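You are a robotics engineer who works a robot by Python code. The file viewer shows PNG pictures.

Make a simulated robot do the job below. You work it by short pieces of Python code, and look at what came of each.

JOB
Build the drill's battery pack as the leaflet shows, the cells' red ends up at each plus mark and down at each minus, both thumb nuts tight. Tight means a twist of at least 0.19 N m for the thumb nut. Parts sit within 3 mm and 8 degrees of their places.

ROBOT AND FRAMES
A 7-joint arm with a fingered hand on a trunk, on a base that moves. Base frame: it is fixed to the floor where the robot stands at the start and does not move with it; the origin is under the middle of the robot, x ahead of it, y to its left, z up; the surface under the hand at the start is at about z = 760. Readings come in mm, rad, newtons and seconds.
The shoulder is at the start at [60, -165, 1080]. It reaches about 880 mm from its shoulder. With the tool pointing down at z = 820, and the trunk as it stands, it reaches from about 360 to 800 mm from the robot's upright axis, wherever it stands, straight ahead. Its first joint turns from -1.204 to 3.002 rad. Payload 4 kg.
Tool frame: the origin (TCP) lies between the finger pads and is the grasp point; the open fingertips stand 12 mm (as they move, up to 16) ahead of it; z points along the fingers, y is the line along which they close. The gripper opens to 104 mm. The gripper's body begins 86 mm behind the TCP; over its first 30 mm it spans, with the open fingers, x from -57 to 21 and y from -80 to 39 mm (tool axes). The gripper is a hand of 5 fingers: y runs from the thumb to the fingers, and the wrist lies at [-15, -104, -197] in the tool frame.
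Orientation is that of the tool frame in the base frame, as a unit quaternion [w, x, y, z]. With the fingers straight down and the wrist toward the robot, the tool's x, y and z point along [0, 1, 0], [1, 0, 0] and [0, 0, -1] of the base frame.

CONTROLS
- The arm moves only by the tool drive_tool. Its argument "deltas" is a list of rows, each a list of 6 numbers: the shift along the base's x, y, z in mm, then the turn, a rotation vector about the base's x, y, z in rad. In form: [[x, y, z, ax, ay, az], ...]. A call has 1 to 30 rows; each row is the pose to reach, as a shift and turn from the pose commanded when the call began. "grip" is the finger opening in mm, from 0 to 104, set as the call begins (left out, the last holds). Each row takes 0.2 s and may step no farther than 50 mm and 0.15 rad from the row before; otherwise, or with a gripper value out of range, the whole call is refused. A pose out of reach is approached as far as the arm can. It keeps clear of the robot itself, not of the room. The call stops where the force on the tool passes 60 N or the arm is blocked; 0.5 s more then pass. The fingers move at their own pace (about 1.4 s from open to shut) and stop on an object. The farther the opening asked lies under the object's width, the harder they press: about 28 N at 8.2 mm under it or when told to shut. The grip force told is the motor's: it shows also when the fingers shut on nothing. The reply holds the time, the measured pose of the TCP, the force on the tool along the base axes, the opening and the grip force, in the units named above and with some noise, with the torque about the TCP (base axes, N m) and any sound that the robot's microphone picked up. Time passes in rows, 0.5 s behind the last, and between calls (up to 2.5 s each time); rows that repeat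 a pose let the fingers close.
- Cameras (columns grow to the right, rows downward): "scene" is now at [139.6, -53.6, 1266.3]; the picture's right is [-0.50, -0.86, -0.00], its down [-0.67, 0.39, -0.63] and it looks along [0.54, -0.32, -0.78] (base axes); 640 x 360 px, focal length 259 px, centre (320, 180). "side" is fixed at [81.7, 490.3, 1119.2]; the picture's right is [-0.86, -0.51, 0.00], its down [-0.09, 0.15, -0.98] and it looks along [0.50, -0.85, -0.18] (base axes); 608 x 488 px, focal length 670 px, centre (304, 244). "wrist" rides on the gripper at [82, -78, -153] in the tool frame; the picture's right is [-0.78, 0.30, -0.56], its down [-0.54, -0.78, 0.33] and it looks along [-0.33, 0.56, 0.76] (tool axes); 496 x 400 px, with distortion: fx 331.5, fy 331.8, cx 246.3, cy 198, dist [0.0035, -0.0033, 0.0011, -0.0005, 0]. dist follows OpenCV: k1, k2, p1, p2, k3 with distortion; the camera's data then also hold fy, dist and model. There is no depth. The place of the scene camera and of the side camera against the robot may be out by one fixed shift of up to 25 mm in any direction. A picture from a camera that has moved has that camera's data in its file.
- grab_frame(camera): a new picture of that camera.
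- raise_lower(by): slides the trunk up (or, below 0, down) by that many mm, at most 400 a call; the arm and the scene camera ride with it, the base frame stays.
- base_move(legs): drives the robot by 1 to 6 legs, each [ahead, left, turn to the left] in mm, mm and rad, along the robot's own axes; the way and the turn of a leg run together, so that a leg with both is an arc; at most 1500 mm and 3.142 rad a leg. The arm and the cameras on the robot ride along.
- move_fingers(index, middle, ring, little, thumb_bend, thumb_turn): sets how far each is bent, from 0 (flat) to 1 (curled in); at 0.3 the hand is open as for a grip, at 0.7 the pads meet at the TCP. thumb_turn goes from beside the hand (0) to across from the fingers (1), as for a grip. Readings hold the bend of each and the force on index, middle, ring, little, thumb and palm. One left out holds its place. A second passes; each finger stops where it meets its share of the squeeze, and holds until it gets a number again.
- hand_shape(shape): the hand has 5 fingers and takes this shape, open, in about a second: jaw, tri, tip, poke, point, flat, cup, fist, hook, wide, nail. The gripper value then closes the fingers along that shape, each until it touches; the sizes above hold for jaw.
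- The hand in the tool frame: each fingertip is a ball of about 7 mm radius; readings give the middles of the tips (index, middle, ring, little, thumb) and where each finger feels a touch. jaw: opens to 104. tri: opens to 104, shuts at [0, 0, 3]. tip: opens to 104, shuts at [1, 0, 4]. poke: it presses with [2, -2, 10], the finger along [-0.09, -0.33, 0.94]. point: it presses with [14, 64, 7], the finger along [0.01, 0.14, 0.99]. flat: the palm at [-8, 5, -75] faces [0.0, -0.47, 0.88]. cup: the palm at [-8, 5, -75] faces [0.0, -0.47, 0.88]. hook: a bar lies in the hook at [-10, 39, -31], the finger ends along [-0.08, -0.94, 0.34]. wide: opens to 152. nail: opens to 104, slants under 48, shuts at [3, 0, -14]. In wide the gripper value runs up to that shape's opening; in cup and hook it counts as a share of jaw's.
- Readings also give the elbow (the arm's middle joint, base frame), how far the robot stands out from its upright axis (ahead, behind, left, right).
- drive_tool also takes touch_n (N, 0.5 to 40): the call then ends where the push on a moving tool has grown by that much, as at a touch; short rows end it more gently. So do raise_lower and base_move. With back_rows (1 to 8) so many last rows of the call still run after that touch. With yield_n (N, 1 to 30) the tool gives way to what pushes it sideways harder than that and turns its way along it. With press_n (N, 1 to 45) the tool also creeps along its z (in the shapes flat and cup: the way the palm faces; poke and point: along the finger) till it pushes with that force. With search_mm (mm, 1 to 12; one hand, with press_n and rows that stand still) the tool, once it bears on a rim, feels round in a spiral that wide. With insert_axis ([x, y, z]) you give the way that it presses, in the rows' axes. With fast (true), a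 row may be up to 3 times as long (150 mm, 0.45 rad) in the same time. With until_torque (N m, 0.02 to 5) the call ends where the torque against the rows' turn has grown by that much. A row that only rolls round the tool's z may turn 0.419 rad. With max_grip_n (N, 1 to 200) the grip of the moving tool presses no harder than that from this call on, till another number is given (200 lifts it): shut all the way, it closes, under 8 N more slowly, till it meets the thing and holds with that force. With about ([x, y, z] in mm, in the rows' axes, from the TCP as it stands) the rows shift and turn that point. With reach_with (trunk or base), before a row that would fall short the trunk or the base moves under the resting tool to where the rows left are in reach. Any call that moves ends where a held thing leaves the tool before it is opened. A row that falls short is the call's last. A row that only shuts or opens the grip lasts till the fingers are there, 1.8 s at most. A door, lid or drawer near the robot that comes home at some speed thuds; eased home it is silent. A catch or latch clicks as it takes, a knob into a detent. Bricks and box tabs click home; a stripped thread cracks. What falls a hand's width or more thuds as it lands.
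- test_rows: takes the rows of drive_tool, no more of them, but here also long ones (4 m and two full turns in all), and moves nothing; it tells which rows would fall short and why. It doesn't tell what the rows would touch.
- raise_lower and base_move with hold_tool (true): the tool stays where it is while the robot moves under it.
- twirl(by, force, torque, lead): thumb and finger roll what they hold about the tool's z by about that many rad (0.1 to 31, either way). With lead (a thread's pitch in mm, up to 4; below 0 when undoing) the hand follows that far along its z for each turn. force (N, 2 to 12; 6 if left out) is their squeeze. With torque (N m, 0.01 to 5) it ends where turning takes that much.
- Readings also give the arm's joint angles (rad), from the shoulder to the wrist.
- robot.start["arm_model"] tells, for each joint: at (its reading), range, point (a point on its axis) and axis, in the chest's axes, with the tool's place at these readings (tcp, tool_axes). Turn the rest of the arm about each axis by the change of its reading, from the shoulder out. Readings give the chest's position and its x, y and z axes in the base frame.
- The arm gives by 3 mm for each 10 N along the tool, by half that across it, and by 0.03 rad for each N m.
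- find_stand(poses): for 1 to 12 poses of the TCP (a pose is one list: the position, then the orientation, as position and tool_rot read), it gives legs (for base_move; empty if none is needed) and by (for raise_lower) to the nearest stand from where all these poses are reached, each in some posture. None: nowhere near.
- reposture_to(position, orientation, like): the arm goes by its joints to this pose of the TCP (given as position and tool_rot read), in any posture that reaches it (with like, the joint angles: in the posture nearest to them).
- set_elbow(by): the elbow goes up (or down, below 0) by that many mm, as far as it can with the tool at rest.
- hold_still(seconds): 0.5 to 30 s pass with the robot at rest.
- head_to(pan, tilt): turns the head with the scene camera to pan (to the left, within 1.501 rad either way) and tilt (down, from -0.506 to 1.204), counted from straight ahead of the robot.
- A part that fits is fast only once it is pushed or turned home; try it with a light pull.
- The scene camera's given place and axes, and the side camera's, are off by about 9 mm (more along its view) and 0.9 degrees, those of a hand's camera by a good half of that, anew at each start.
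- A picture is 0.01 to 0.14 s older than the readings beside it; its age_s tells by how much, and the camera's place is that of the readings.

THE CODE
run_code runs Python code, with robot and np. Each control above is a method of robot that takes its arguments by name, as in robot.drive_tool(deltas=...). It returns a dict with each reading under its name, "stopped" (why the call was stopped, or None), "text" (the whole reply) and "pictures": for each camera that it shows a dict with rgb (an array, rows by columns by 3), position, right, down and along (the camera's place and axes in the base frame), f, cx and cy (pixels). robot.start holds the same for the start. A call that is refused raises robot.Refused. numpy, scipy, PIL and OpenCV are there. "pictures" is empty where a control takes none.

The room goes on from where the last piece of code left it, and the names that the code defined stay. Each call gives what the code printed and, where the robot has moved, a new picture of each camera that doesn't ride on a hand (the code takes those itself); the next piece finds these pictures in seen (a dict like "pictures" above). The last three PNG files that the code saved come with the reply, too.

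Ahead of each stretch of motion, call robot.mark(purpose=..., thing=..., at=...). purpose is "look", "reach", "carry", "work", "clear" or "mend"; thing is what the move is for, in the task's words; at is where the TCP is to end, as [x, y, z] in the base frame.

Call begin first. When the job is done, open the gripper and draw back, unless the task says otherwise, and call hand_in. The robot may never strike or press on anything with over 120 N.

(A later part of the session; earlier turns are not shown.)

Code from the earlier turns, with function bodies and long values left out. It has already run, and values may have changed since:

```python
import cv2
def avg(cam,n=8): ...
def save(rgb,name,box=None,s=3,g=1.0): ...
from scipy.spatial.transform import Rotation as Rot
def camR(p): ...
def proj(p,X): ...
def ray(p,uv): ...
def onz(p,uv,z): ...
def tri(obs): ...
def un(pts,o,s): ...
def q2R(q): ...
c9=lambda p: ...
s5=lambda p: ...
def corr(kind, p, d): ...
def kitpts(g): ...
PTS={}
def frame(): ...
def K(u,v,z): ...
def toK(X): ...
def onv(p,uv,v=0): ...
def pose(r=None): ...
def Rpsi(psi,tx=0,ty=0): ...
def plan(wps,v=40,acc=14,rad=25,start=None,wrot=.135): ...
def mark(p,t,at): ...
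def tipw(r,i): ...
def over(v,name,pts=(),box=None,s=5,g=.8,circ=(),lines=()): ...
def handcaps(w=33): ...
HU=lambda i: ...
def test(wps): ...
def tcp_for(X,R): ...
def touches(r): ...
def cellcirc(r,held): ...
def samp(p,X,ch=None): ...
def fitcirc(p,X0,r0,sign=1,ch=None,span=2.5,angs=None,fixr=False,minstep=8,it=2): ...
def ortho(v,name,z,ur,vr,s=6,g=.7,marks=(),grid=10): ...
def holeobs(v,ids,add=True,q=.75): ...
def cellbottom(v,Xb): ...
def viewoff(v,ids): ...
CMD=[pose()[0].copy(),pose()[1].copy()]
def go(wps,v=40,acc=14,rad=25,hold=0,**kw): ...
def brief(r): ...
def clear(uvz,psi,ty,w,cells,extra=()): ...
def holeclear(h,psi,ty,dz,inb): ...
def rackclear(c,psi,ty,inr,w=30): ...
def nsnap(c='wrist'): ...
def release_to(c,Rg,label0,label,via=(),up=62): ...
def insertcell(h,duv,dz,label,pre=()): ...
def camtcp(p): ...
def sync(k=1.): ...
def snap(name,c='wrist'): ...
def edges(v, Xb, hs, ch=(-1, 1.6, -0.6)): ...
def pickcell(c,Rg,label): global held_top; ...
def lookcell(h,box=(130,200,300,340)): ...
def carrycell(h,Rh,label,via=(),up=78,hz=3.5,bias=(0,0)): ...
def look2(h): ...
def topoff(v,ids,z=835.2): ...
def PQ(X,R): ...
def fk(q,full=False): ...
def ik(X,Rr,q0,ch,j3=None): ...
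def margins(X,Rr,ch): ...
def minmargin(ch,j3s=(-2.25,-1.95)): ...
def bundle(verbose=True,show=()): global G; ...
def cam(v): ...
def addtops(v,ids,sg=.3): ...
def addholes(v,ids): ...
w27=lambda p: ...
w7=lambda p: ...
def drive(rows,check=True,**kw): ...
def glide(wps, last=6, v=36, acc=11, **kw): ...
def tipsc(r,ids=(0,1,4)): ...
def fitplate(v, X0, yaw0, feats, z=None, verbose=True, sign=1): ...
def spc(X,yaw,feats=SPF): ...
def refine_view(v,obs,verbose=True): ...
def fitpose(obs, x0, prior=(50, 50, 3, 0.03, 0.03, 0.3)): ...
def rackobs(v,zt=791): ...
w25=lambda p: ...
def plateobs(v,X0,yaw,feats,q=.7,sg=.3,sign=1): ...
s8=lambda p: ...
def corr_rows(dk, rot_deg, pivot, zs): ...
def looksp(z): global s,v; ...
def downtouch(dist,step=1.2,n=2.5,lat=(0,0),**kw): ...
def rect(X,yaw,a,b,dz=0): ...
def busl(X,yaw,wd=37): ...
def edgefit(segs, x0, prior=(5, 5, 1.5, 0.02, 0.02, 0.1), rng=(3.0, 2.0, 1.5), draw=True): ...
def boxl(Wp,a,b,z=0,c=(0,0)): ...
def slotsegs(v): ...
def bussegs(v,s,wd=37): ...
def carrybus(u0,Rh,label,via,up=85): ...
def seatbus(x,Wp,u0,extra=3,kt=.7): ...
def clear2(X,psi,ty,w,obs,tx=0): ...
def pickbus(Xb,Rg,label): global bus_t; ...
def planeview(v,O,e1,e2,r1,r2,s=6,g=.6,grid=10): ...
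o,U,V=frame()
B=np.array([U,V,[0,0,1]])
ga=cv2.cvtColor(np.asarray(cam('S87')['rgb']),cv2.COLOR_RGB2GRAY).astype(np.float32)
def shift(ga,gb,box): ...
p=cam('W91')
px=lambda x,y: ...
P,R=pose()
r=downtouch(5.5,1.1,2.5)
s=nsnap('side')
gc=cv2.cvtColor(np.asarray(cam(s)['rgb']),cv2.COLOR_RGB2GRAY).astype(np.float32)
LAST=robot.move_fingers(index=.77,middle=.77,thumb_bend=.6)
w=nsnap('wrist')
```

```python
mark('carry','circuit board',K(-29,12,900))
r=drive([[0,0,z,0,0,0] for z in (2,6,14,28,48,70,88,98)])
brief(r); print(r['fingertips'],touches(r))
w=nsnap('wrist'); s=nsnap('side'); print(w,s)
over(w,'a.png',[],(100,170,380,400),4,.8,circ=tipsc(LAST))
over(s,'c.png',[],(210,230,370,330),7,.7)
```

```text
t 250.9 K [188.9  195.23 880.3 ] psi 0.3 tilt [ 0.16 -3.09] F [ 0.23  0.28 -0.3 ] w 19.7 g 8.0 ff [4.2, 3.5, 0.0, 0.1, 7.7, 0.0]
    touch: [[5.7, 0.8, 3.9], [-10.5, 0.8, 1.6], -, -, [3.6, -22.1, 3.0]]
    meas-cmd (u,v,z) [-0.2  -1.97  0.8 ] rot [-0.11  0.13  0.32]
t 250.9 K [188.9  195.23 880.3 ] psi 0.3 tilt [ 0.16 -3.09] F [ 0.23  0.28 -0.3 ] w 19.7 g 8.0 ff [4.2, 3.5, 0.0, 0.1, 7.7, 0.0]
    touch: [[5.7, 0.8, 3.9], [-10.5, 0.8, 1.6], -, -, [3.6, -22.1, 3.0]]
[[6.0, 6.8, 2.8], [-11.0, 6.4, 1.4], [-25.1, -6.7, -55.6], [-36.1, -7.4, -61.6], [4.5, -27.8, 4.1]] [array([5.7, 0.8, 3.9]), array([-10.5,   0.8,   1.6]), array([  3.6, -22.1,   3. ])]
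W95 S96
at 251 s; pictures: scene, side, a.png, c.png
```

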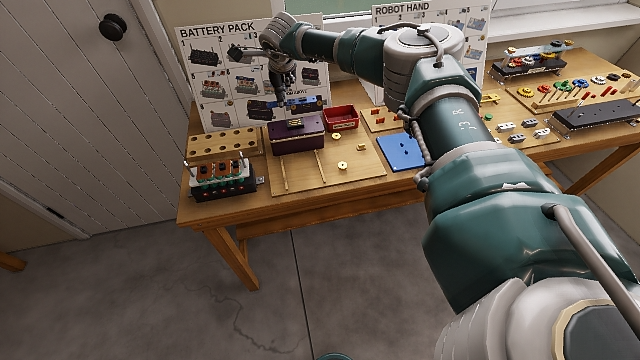

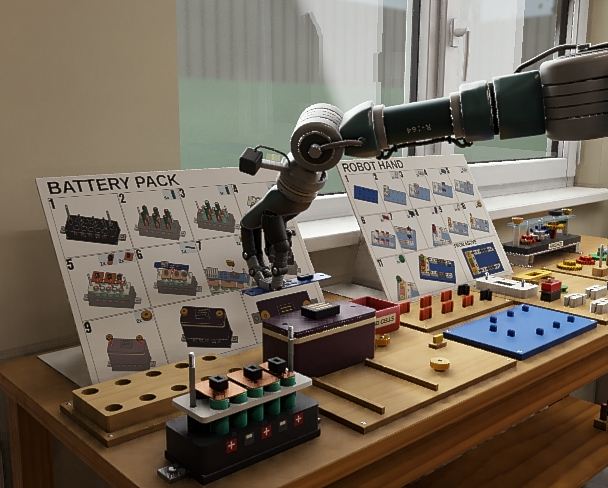

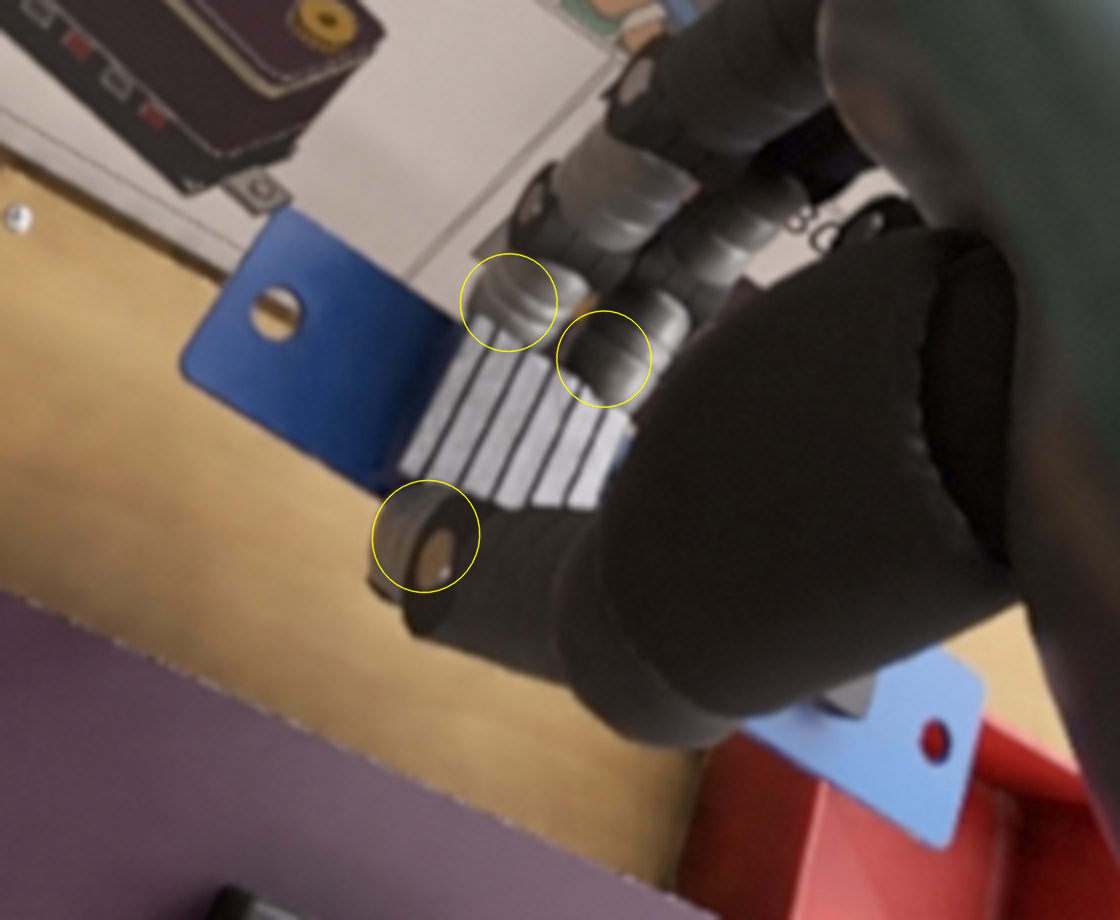

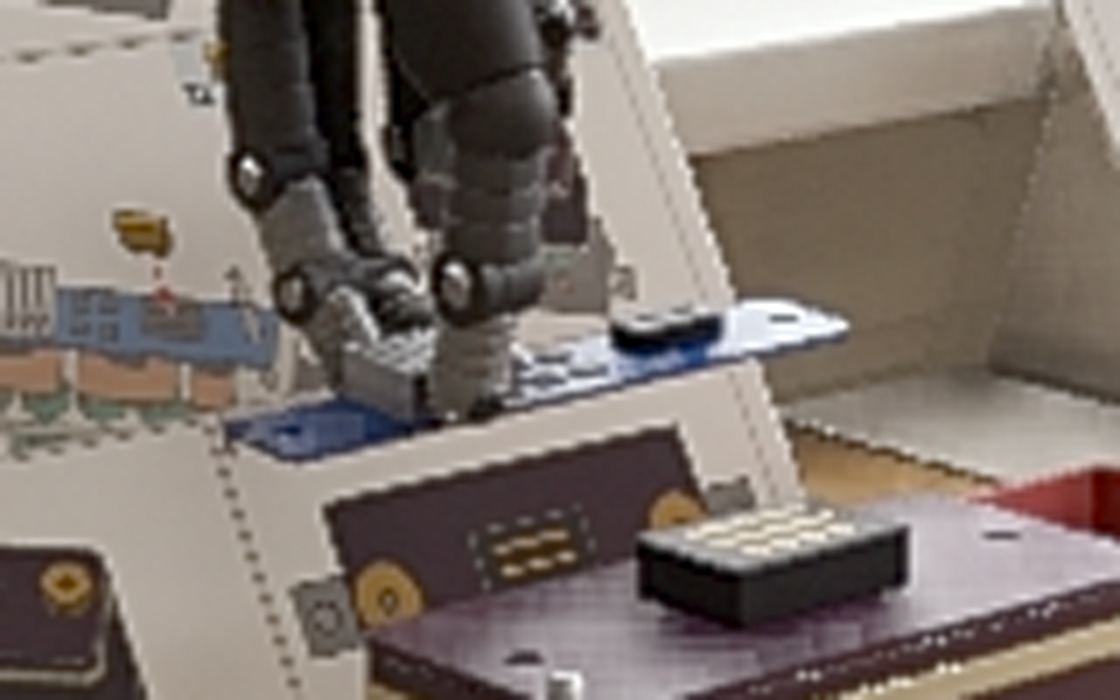

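```python
def pxm(box,s): return lambda x,y:np.array([box[0]+(x+.5)/s-.5,box[1]+(y+.5)/s-.5])
pw=pxm((100,170),4); ps=pxm((210,230),7)
obs=[('W95',(-64,0,0),pw(277,313),.3),('W95',(64,0,0),pw(935,742),.3),('S96',(-64,0,0),ps(291,431),.5),('S96',(64,0,0),ps(783,319),.5),
     ('W95',(-42.5,-12,10),pw(402,470),.5),('W95',(-42.5,12,10),pw(480,316),.8)]
x,Wp=fitpose(obs,[218,186,869.5,0,0,-.05],prior=(50,50,3,.06,.06,.3))
def boardsegs(w,s):
    return [(w,(-72,-10,0),(-72,10,0)),(w,(-68,14,0),(-52,14,0)),(w,(-68,-14,-.8),(-50,-14,-.8)),(w,(72,-10,0),(72,10,0)),(w,(38,-14,-.8),(68,-14,-.8)),(w,(-42.5,-10,10),(-42.5,10,10)),
            (s,(-68,-14,-1.6),(60,-14,-1.6)),(s,(-72,-10,-1.6),(-72,10,-1.6)),(s,(-68,14,0),(-50,14,0)),(s,(52,14,0),(68,14,0)),(s,(72,-10,0),(72,10,0))]
x2,Wp2=edgefit(boardsegs('W95','S96'),x,prior=(3,3,2,.06,.06,.1))
for v,fn,box,sc in [('W95','a.png',(100,170,380,400),4),('S96','c.png',(210,250,370,310),7)]:
    over(v,fn,[],box,sc,.8,circ=[(Wp2((a,0,0)),3.7) for a in(-64,64)],lines=[boxl(Wp2,144,28),boxl(Wp2,28,24,10,(-28.5,0))])
print(toK(CMD[0]),toK(pose()[0]))
```

```text
pose [219.23 183.27 871.45] rot [ 0.06 -1.62 -3.92] res [2.  0.4 2.2 1.4 3.1 2. ] sd [0.35 0.27 0.69 1.62 0.43 0.18]
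pose [219.51 183.7  870.59] rot [ 1.46 -2.45 -4.07] sd [0.13 0.07 0.13 0.43 0.1  0.06]
  res px ['W:0.8(18)', 'W:-0.1(13)', 'W:0.0(16)', 'W:-0.0(15)', 'W:0.0(20)', 'W:-1.2(18)', 'S:-0.2(36)', 'S:0.6(4)', 'S:0.0(5)', 'S:0.1(4)', 'S:0.2(4)']
[189.1 197.2 879.5] [188.9  195.23 880.3 ]
at 251 s; pictures: a.png, c.png
```

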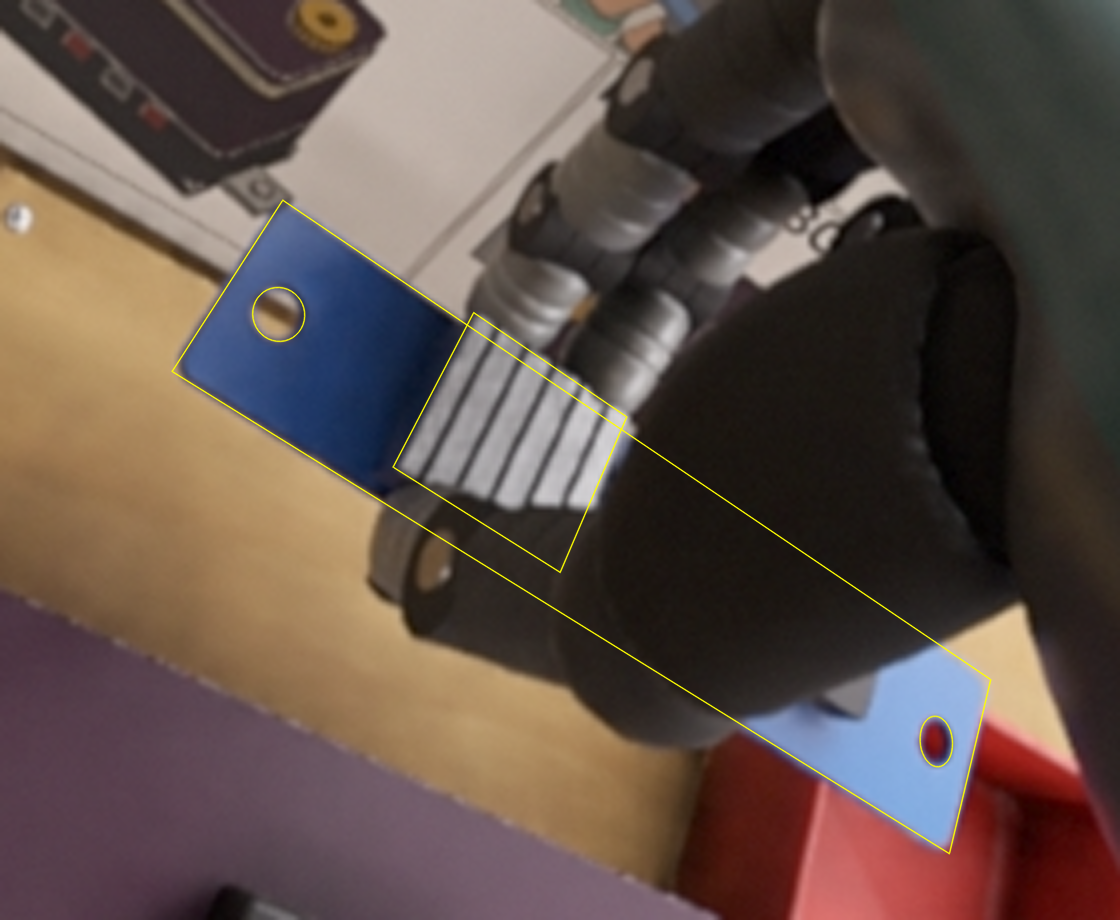

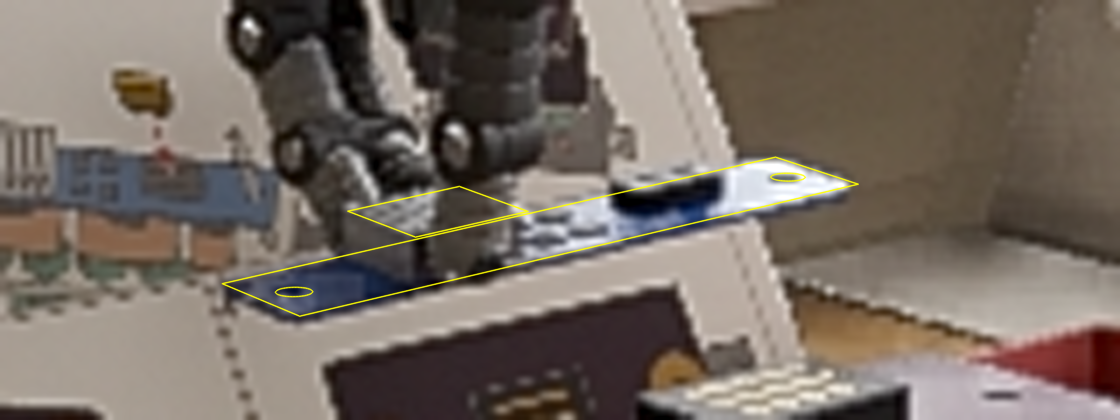

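```python
Pm,Rm=pose()
cen=K(219.4,183.6,870.8)
Rc=Rot.from_rotvec(B.T@np.radians([1.0,-2.2,-4.05])).inv().as_matrix()
Rt=Rc@CMD[1]; Xt=K(0,0,887.2)-Rc@(cen-(Pm+CMD[0])/2)
print(toK(Xt))
mark('carry','circuit board',Xt)
mid=CMD[0]+(Xt-CMD[0])*.35; mid[2]=Xt[2]+16
r=glide([(mid,Rt,60),(Xt+[0,0,14]+(CMD[0]-Xt)*[.08,.08,0],Rt,20),(Xt,Rt)],last=5)
brief(r); print(touches(r))
w=nsnap('wrist'); s=nsnap('side'); print(w,s)
over(w,'a.png',[K(-64,0,881.4),K(64,0,881.4)],(100,170,380,400),4,.8)
over(s,'c.png',[K(-64,0,881.4),K(64,0,881.4)],(170,290,320,400),7,.7)
```

```text
[-30.85  10.61 897.27]
t 254.7 K [-31.81  11.25 898.3 ] psi 4.2 tilt [-1.94 -4.08] F [-0.25  0.45 -0.5 ] w 19.7 g 7.6 ff [4.1, 3.3, 0.0, 0.1, 7.4, 0.0]
    touch: [[6.3, 2.0, 4.3], [-10.6, 0.7, 2.3], -, -, [4.5, -22.4, 2.8]]
    meas-cmd (u,v,z) [-0.95  0.63  1.03] rot [-0.01  0.02 -0.03]
t 254.7 K [-31.81  11.25 898.3 ] psi 4.2 tilt [-1.94 -4.08] F [-0.25  0.45 -0.5 ] w 19.7 g 7.6 ff [4.1, 3.3, 0.0, 0.1, 7.4, 0.0]
    touch: [[6.3, 2.0, 4.3], [-10.6, 0.7, 2.3], -, -, [4.5, -22.4, 2.8]]
[array([6.3, 2. , 4.3]), array([-10.6,   0.7,   2.3]), array([  4.5, -22.4,   2.8])]
W97 S98
at 255 s; pictures: scene, side, a.png, c.png
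```

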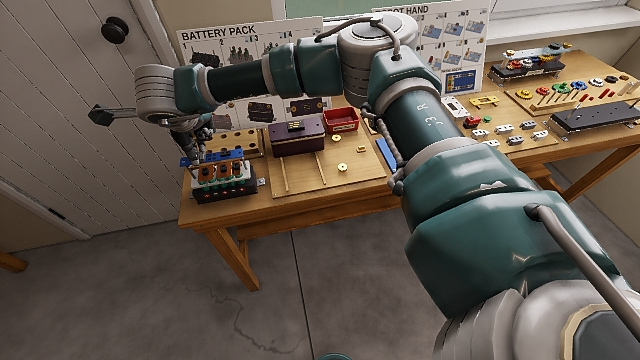

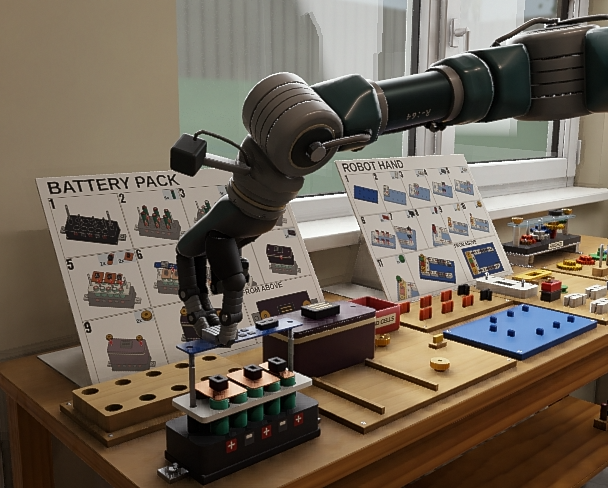

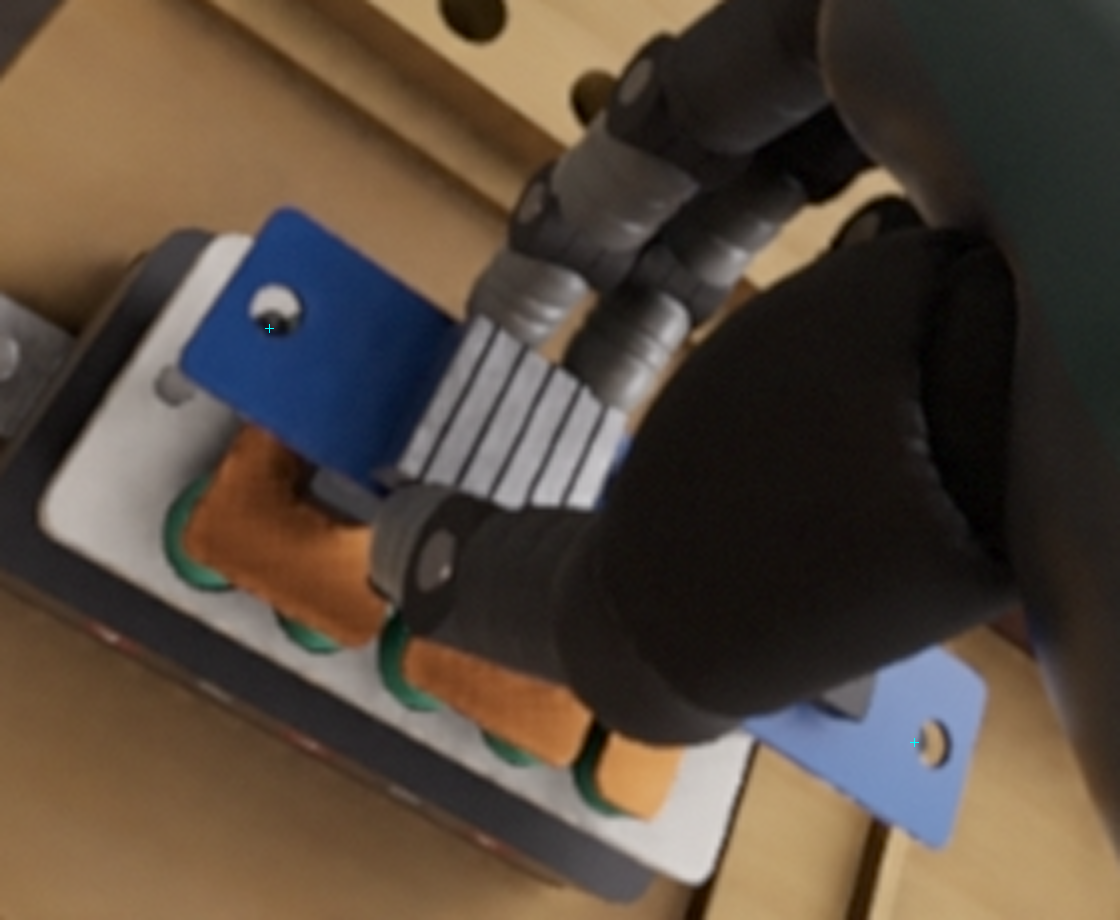

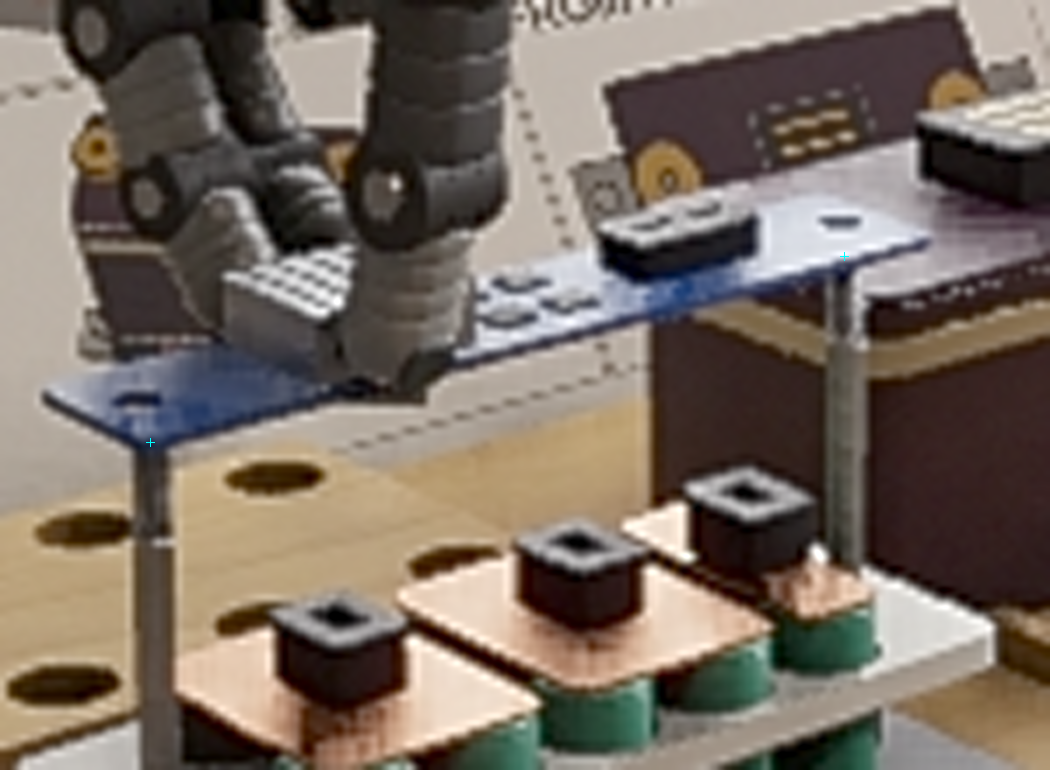

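```python
ro=rackobs('W97'); print(ro)
print({k:np.round(toK(v),2) for k,v in PTS.items()} if isinstance(PTS,dict) else PTS)
over('W97','a.png',[K(-64,0,881.4),K(-64,0,825.7)],(125,225,205,290),12,.7,circ=[(K(-64,0,881.4),2.5),(K(-64,0,825.7),3.7)])
over('W97','b.png',[K(64,0,881.4)],(305,335,355,385),16,.7,circ=[(K(64,0,881.4),2.5)])
over('W97','c.png',[],(0,0,496,400),2,.7)
```

```text
[('k0', array([210.55, 107.46]), 0.35), ('k1', array([241.28, 132.29]), 0.35), ('k5', array([183.16, 145.59]), 0.35), ('k6', array([217.82, 171.6 ]), 0.35)]
{'bluS': array([462.82,  72.81, 772.54]), 'busA': array([219.38,  42.56, 781.08]), 'busB': array([389.53, -27.01, 780.61]), 'busN': array([348.31,  45.8 , 781.22]), 'covL': array([149.75, 109.89, 840.57]), 'covR': array([277.98, 109.05, 840.72]), 'fuse': array([396.21,  45.18, 786.21]), 'nutA': array([320.54, -15.86, 783.17]), 'nutB': array([335.26, 102.92, 784.01]), 'pFL': array([123.51, -56.99, 768.97]), 'pFR': array([428.07, -57.2 , 769.12]), 'rFL': array([-103.38,  103.38,  768.79]), 'rFR': array([100.36, 103.42, 769.32]), 'rhS': array([460.31, 117.47, 770.44]), 'scrR': array([ 90.22,   0.49, 767.06]), 'sp0': array([164.94, -10.42, 784.22]), 'sp4': array([253.31,  -9.42, 784.23]), 'sp5': array([165.37, -44.5 , 784.33]), 'sp9': array([254.36, -43.07, 783.64]), 'spL': array([145.39, -27.48, 783.78]), 'spR': array([273.66, -25.55, 783.67]), 'h0': array([-44.01,  17.  , 800.27]), 'h1': array([-22.01,  17.  , 800.27]), 'h2': array([ -0.  ,  17.  , 800.27]), 'h3': array([ 22.01,  17.  , 800.27]), 'h4': array([ 44.01,  17.  , 800.27]), 'h5': array([-44.01, -17.  , 800.27]), 'h6': array([-22.01, -17.  , 800.27]), 'h7': array([  0.  , -17.  , 800.27]), 'h8': array([ 22.01, -17.  , 800.27]), 'h9': array([ 44.01, -17.  , 800.27]), 'studL':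 array([-63.95,  -0.  , 881.33]), 'studR': array([ 63.95,   0.  , 881.33]), 'c0': array([-87.95, 184.43, 834.55]), 'c1': array([-45.96, 184.55, 834.55]), 'c2': array([ -3.96, 184.67, 834.55]), 'c3': array([ 38.03, 184.79, 834.55]), 'c4': array([ 80.03, 184.91, 834.55]), 'c5': array([-87.78, 124.7 , 834.55]), 'c6': array([-45.78, 124.82, 834.55]), 'c7': array([ -3.79, 124.94, 834.55]), 'c8': array([ 38.2 , 125.06, 834.55]), 'c9': array([ 80.2 , 125.18, 834.55]), 'rBL': array([-103.38,  212.28,  769.4 ]), 't0x': array([-44.26,  16.73, 835.21]), 't2x': array([  0.39,  16.58, 835.13]), 't5x': array([-44.58, -16.52, 835.36]), 't7x': array([ -0.7 , -17.05, 835.24]), 't9x': array([ 44.23, -16.74, 834.95]), 't4x': array([ 44.47,  16.69, 834.9 ]), 'k3': array([ 34.48, 232.39, 742.04]), 'k7': array([ -4.08, 125.16, 789.4 ]), 'k8': array([ 37.93, 125.17, 789.46]), 'k9': array([ 79.94, 125.16, 789.52]), 'k0': array([-88.2 , 184.8 , 789.69]), 'k5': array([-88.16, 125.15, 789.4 ]), 'k6': array([-46.09, 125.18, 789.36]), 'k1': array([-46.09, 185.14, 789.75]), 'k2': array([ -4.06, 185.16, 789.52]), 'scrL': array([-89.56,   0.42, 767.62]), 'bL': array([154.07, 184.98, 771.83]), 'bR': array([283.13, 185.15, 770.87]), 'hsBL': array([177.76, 197.02, 781.53]), 'pBL': array([123.61, 212.12, 769.98]), 'rBR': array([100.51, 212.49, 769.46]), 'sock1': array([247.47, 186.77, 774.29])}
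at 255 s; pictures: a.png, b.png, c.png
```

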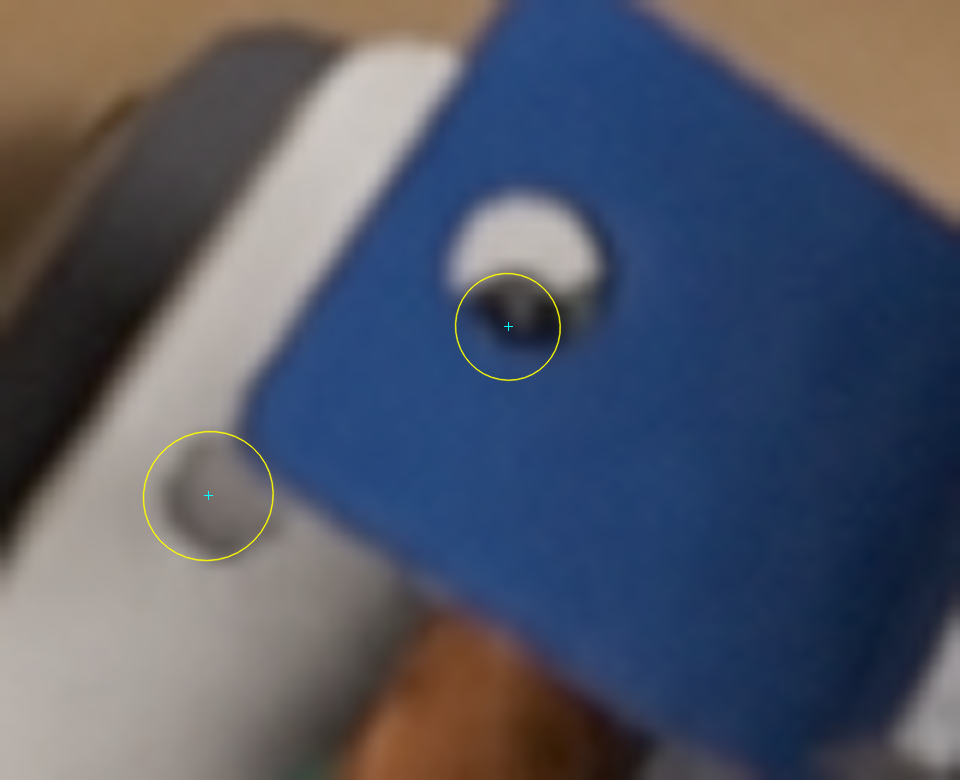

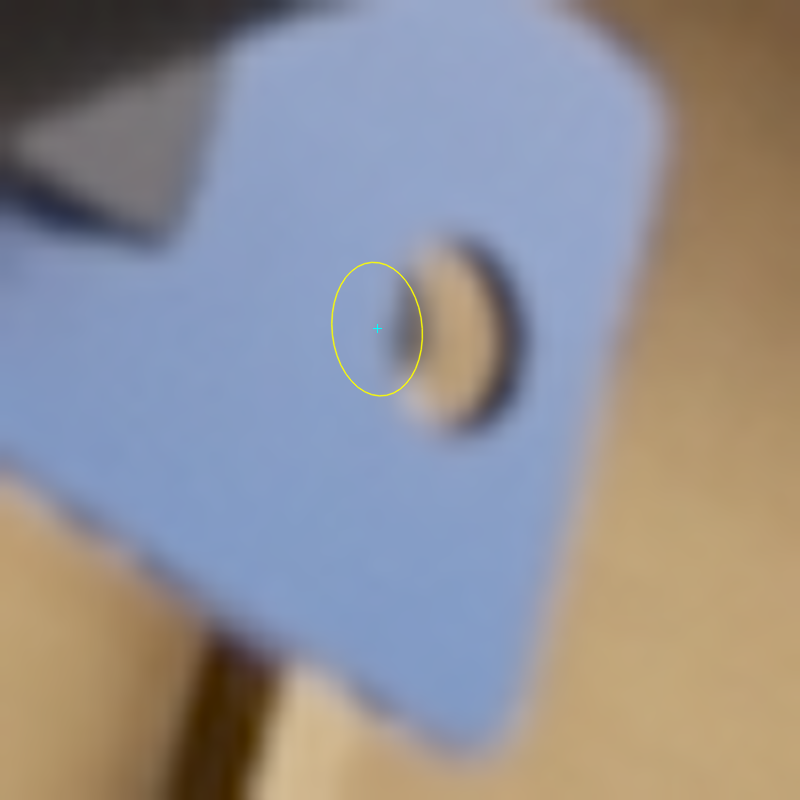

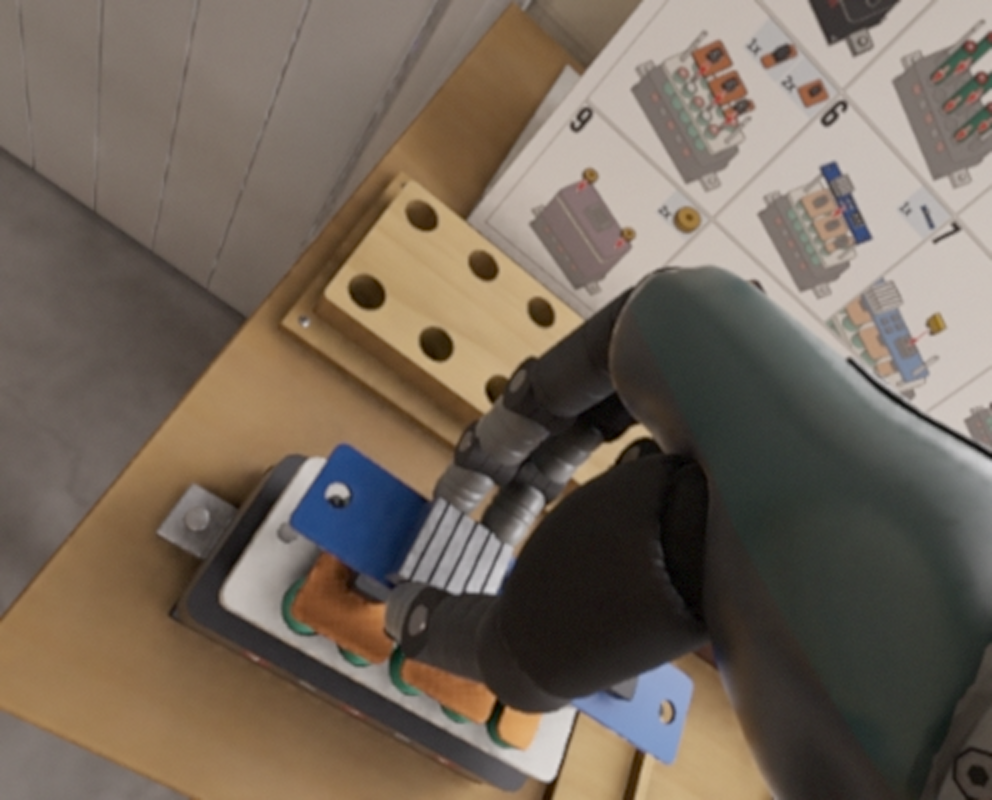

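```python
pa=pxm((125,225),12); pb=pxm((305,335),16); ps=pxm((170,290),7)
refine_view('W97',ro+[('studL',pa(522,326),.4),('studR',pb(385,328),.5),(K(-64,0,825.7),pa(222,496),.5),('scrL',np.array([98.2,259.3]),.6)])
obs=[('W97',(-64,0,0),pa(528,270),.25),('W97',(64,0,0),pb(458,337),.25),('S98',(-64,0,0),ps(138,400),.35),('S98',(64,0,0),ps(840,221),.35)]
x,Wp=fitpose(obs,[0,0,887.2,0,0,0],prior=(50,50,3,.03,.06,.3))
x2,Wp2=edgefit(boardsegs('W97','S98')[:5]+boardsegs('W97','S98')[6:],x,prior=(3,3,2,.06,.06,.1))
for v,fn,box,sc in [('W97','a.png',(100,170,380,400),4),('S98','c.png',(170,290,320,400),7)]:
    over(v,fn,[K(-64,0,881.4),K(64,0,881.4)],box,sc,.8,circ=[(Wp2((a,0,0)),3.7) for a in(-64,64)],lines=[boxl(Wp2,144,28),boxl(Wp2,28,24,10,(-28.5,0))]+[[K(a,0,830),K(a,0,881)] for a in(-64,64)])
print([toK(Wp((a,0,0))) for a in(-64,64)],[toK(Wp2((a,0,0))) for a in(-64,64)])
```

```text
W97 view shift [-0.53 -0.11 -0.3 ] rot [-0.03 -0.02 -0.03] res [0.3 0.7 0.2 0.3 0.3 0.6 0.7 0.5]
pose [ -2.11  -0.37 887.8 ] rot [ 0.    0.09 -0.52] res [0.6 0.2 1.4 1. ] sd [0.15 0.14 0.26 1.71 0.18 0.11]
pose [ -1.98  -0.44 887.74] rot [ 0.19  0.13 -0.5 ] sd [0.07 0.06 0.11 0.41 0.08 0.06]
  res px ['W:-0.1(18)', 'W:-0.2(13)', 'W:0.2(16)', 'W:0.1(16)', 'W:-0.0(20)', 'S:1.0(48)', 'S:0.4(6)', 'S:0.5(8)', 'S:-1.0(5)', 'S:-0.0(6)']
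[array([-66.11,   0.22, 887.89]), array([ 61.89,  -0.95, 887.7 ])] [array([-65.98,   0.12, 887.89]), array([ 62.01,  -1.  , 887.59])]
at 255 s; pictures: a.png, c.png
```

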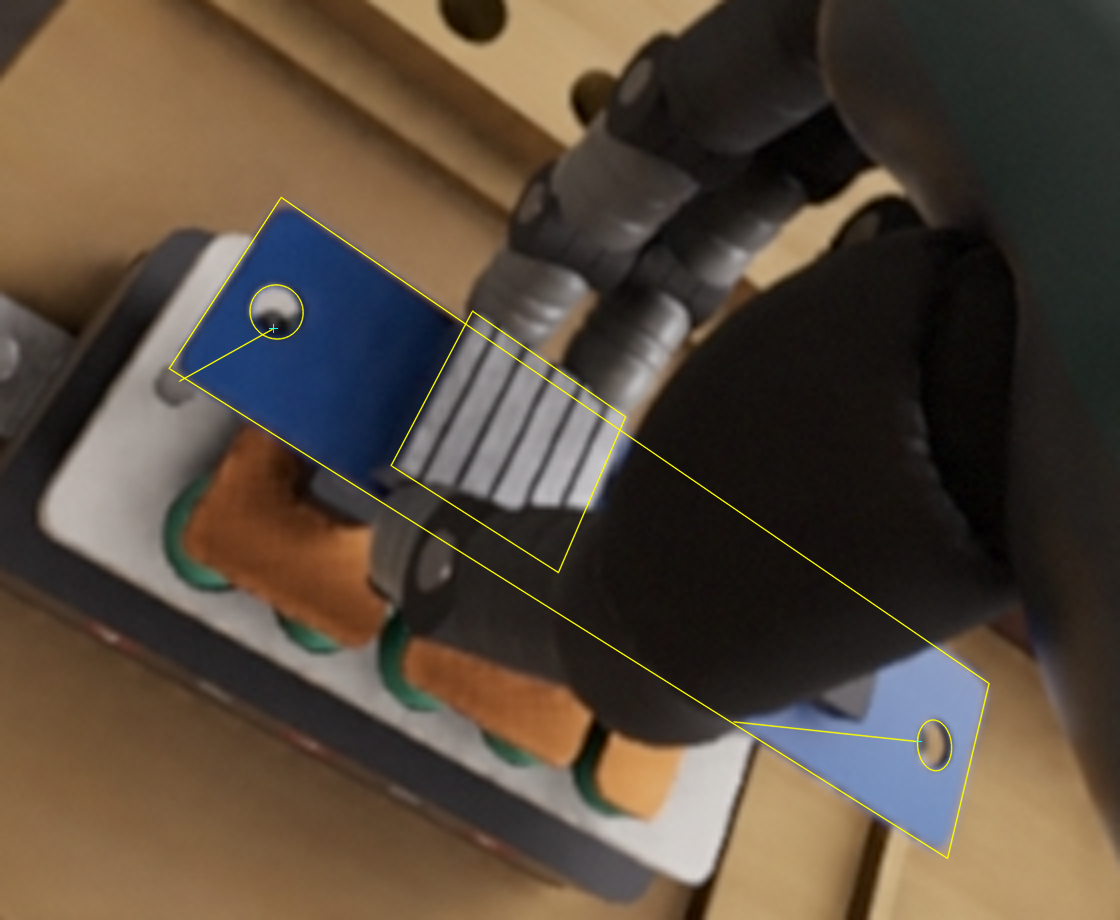

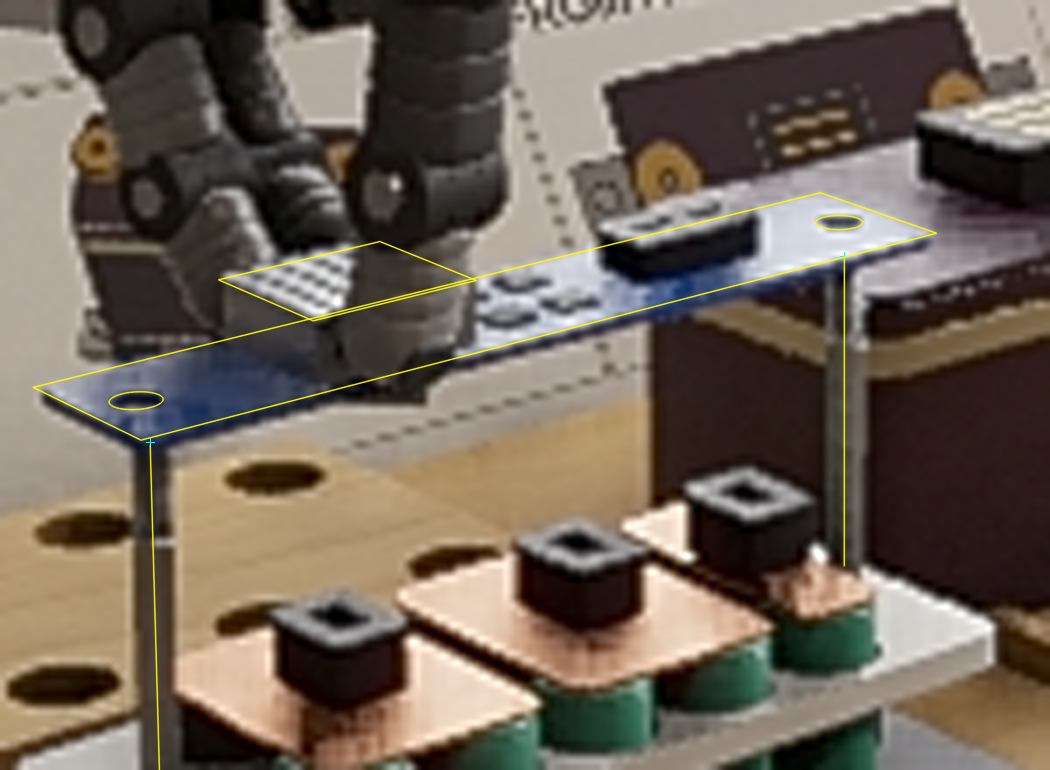

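```python
mark('carry','circuit board',CMD[0]+U*2-[0,0,39])
rows=corr_rows((2.05,.4,0),(0,-.1,.5),K(-2,-.4,887.8),[.3,1.2,2.6,4,5.4,6.8,8.4,10.5,13])
r=drive(rows,touch_n=2.5)
brief(r); print(touches(r))
w=nsnap('wrist'); s=nsnap('side'); print(w,s)
over(w,'a.png',[K(-64,0,881.4),K(64,0,881.4)],(100,170,380,400),4,.8)
over(s,'c.png',[K(-64,0,881.4),K(64,0,881.4)],(170,290,320,400),7,.7)
```

```text
t 256.8 K [-30.43  10.21 888.1 ] psi 4.7 tilt [-1.85 -4.41] F [ 0.2   0.69 -0.4 ] w 19.7 g 7.3 ff [4.2, 3.3, 0.0, 0.0, 7.5, 0.1]
    touch: [[5.2, 2.3, 3.9], [-10.3, 1.1, 2.0], -, -, [4.1, -22.2, 3.6]]
    meas-cmd (u,v,z) [-1.51 -0.55  3.88] rot [0.14 0.3  0.05]
t 256.8 K [-30.43  10.21 888.1 ] psi 4.7 tilt [-1.85 -4.41] F [ 0.2   0.69 -0.4 ] w 19.7 g 7.3 ff [4.2, 3.3, 0.0, 0.0, 7.5, 0.1]
    touch: [[5.2, 2.3, 3.9], [-10.3, 1.1, 2.0], -, -, [4.1, -22.2, 3.6]]
[array([5.2, 2.3, 3.9]), array([-10.3,   1.1,   2. ]), array([  4.1, -22.2,   3.6])]
W99 S100
at 257 s; pictures: scene, side, a.png, c.png
```

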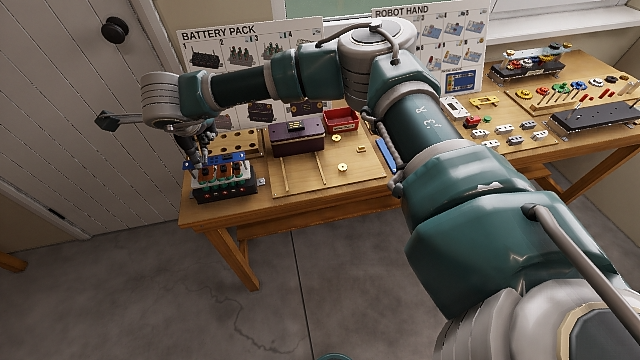

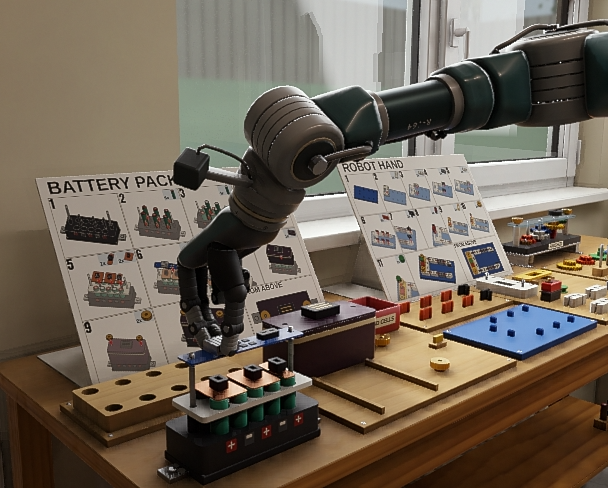

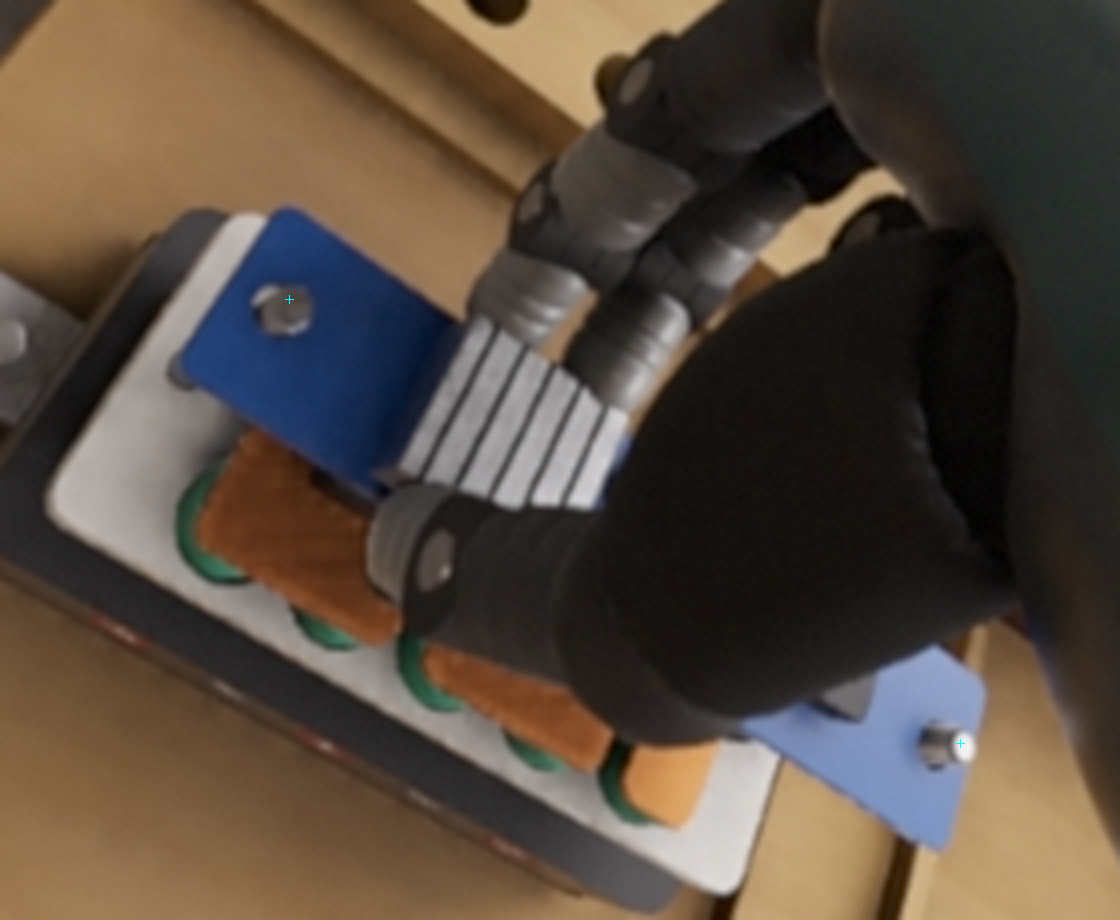

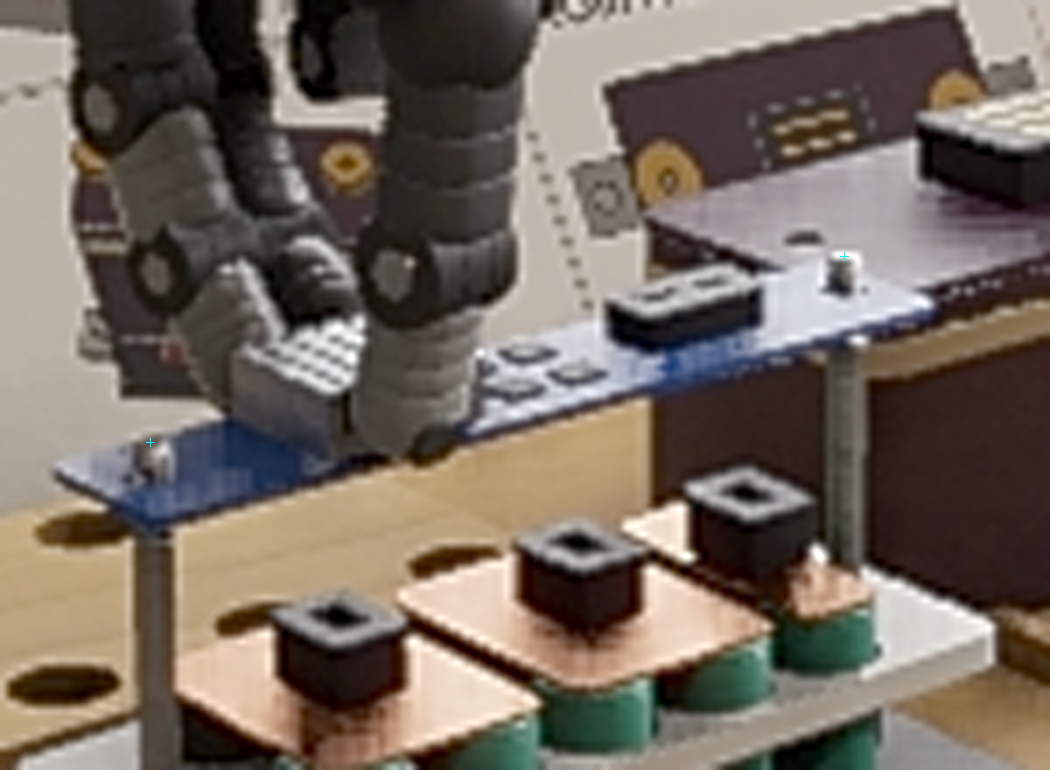

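```python
zs=[2,4.5,7,9.5,12.5,16,19.5,22,24,25.4,26.6,27.8,29]
r=drive([[0,0,-z,0,0,0] for z in zs],touch_n=2.5)
brief(r); print(toK(CMD[0]),touches(r))
w=nsnap('wrist'); s=nsnap('side'); print(w,s)
Wb=lambda L:K(L[0],L[1],848.6+L[2])
over(w,'a.png',[K(-64,0,881.4),K(64,0,881.4)],(100,170,380,400),4,.8,lines=[boxl(Wb,144,28)])
over(s,'c.png',[K(-64,0,881.4),K(64,0,881.4)],(170,310,320,420),7,.7,lines=[boxl(Wb,144,28)])
```

```text
t 260.1 K [-29.82  10.62 859.2 ] psi 4.7 tilt [-1.95 -4.34] F [-0.19 -0.38  0.6 ] w 19.7 g 7.7 ff [4.3, 3.5, 0.0, 0.0, 8.1, 0.0]
    touch: [[5.2, 1.9, 3.8], [-10.0, 0.0, 1.6], -, -, [3.8, -21.3, 3.3]]
    stopped in row 13: the force on the tool changed by as much as was asked; the commanded pose now lies on the row's line, as far along as the tool got
    meas-cmd (u,v,z) [-0.91 -0.14  0.  ] rot [0.21 0.21 0.04]
t 260.1 K [-29.82  10.62 859.2 ] psi 4.7 tilt [-1.95 -4.34] F [-0.19 -0.38  0.6 ] w 19.7 g 7.7 ff [4.3, 3.5, 0.0, 0.0, 8.1, 0.0]
    touch: [[5.2, 1.9, 3.8], [-10.0, 0.0, 1.6], -, -, [3.8, -21.3, 3.3]]
    stopped in row 13: the force on the tool changed by as much as was asked; the commanded pose now lies on the row's line, as far along as the tool got
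[-28.92  10.76 859.2 ] [array([5.2, 1.9, 3.8]), array([-10. ,   0. ,   1.6]), array([  3.8, -21.3,   3.3])]
W101 S102
at 260 s; pictures: scene, side, a.png, c.png
```

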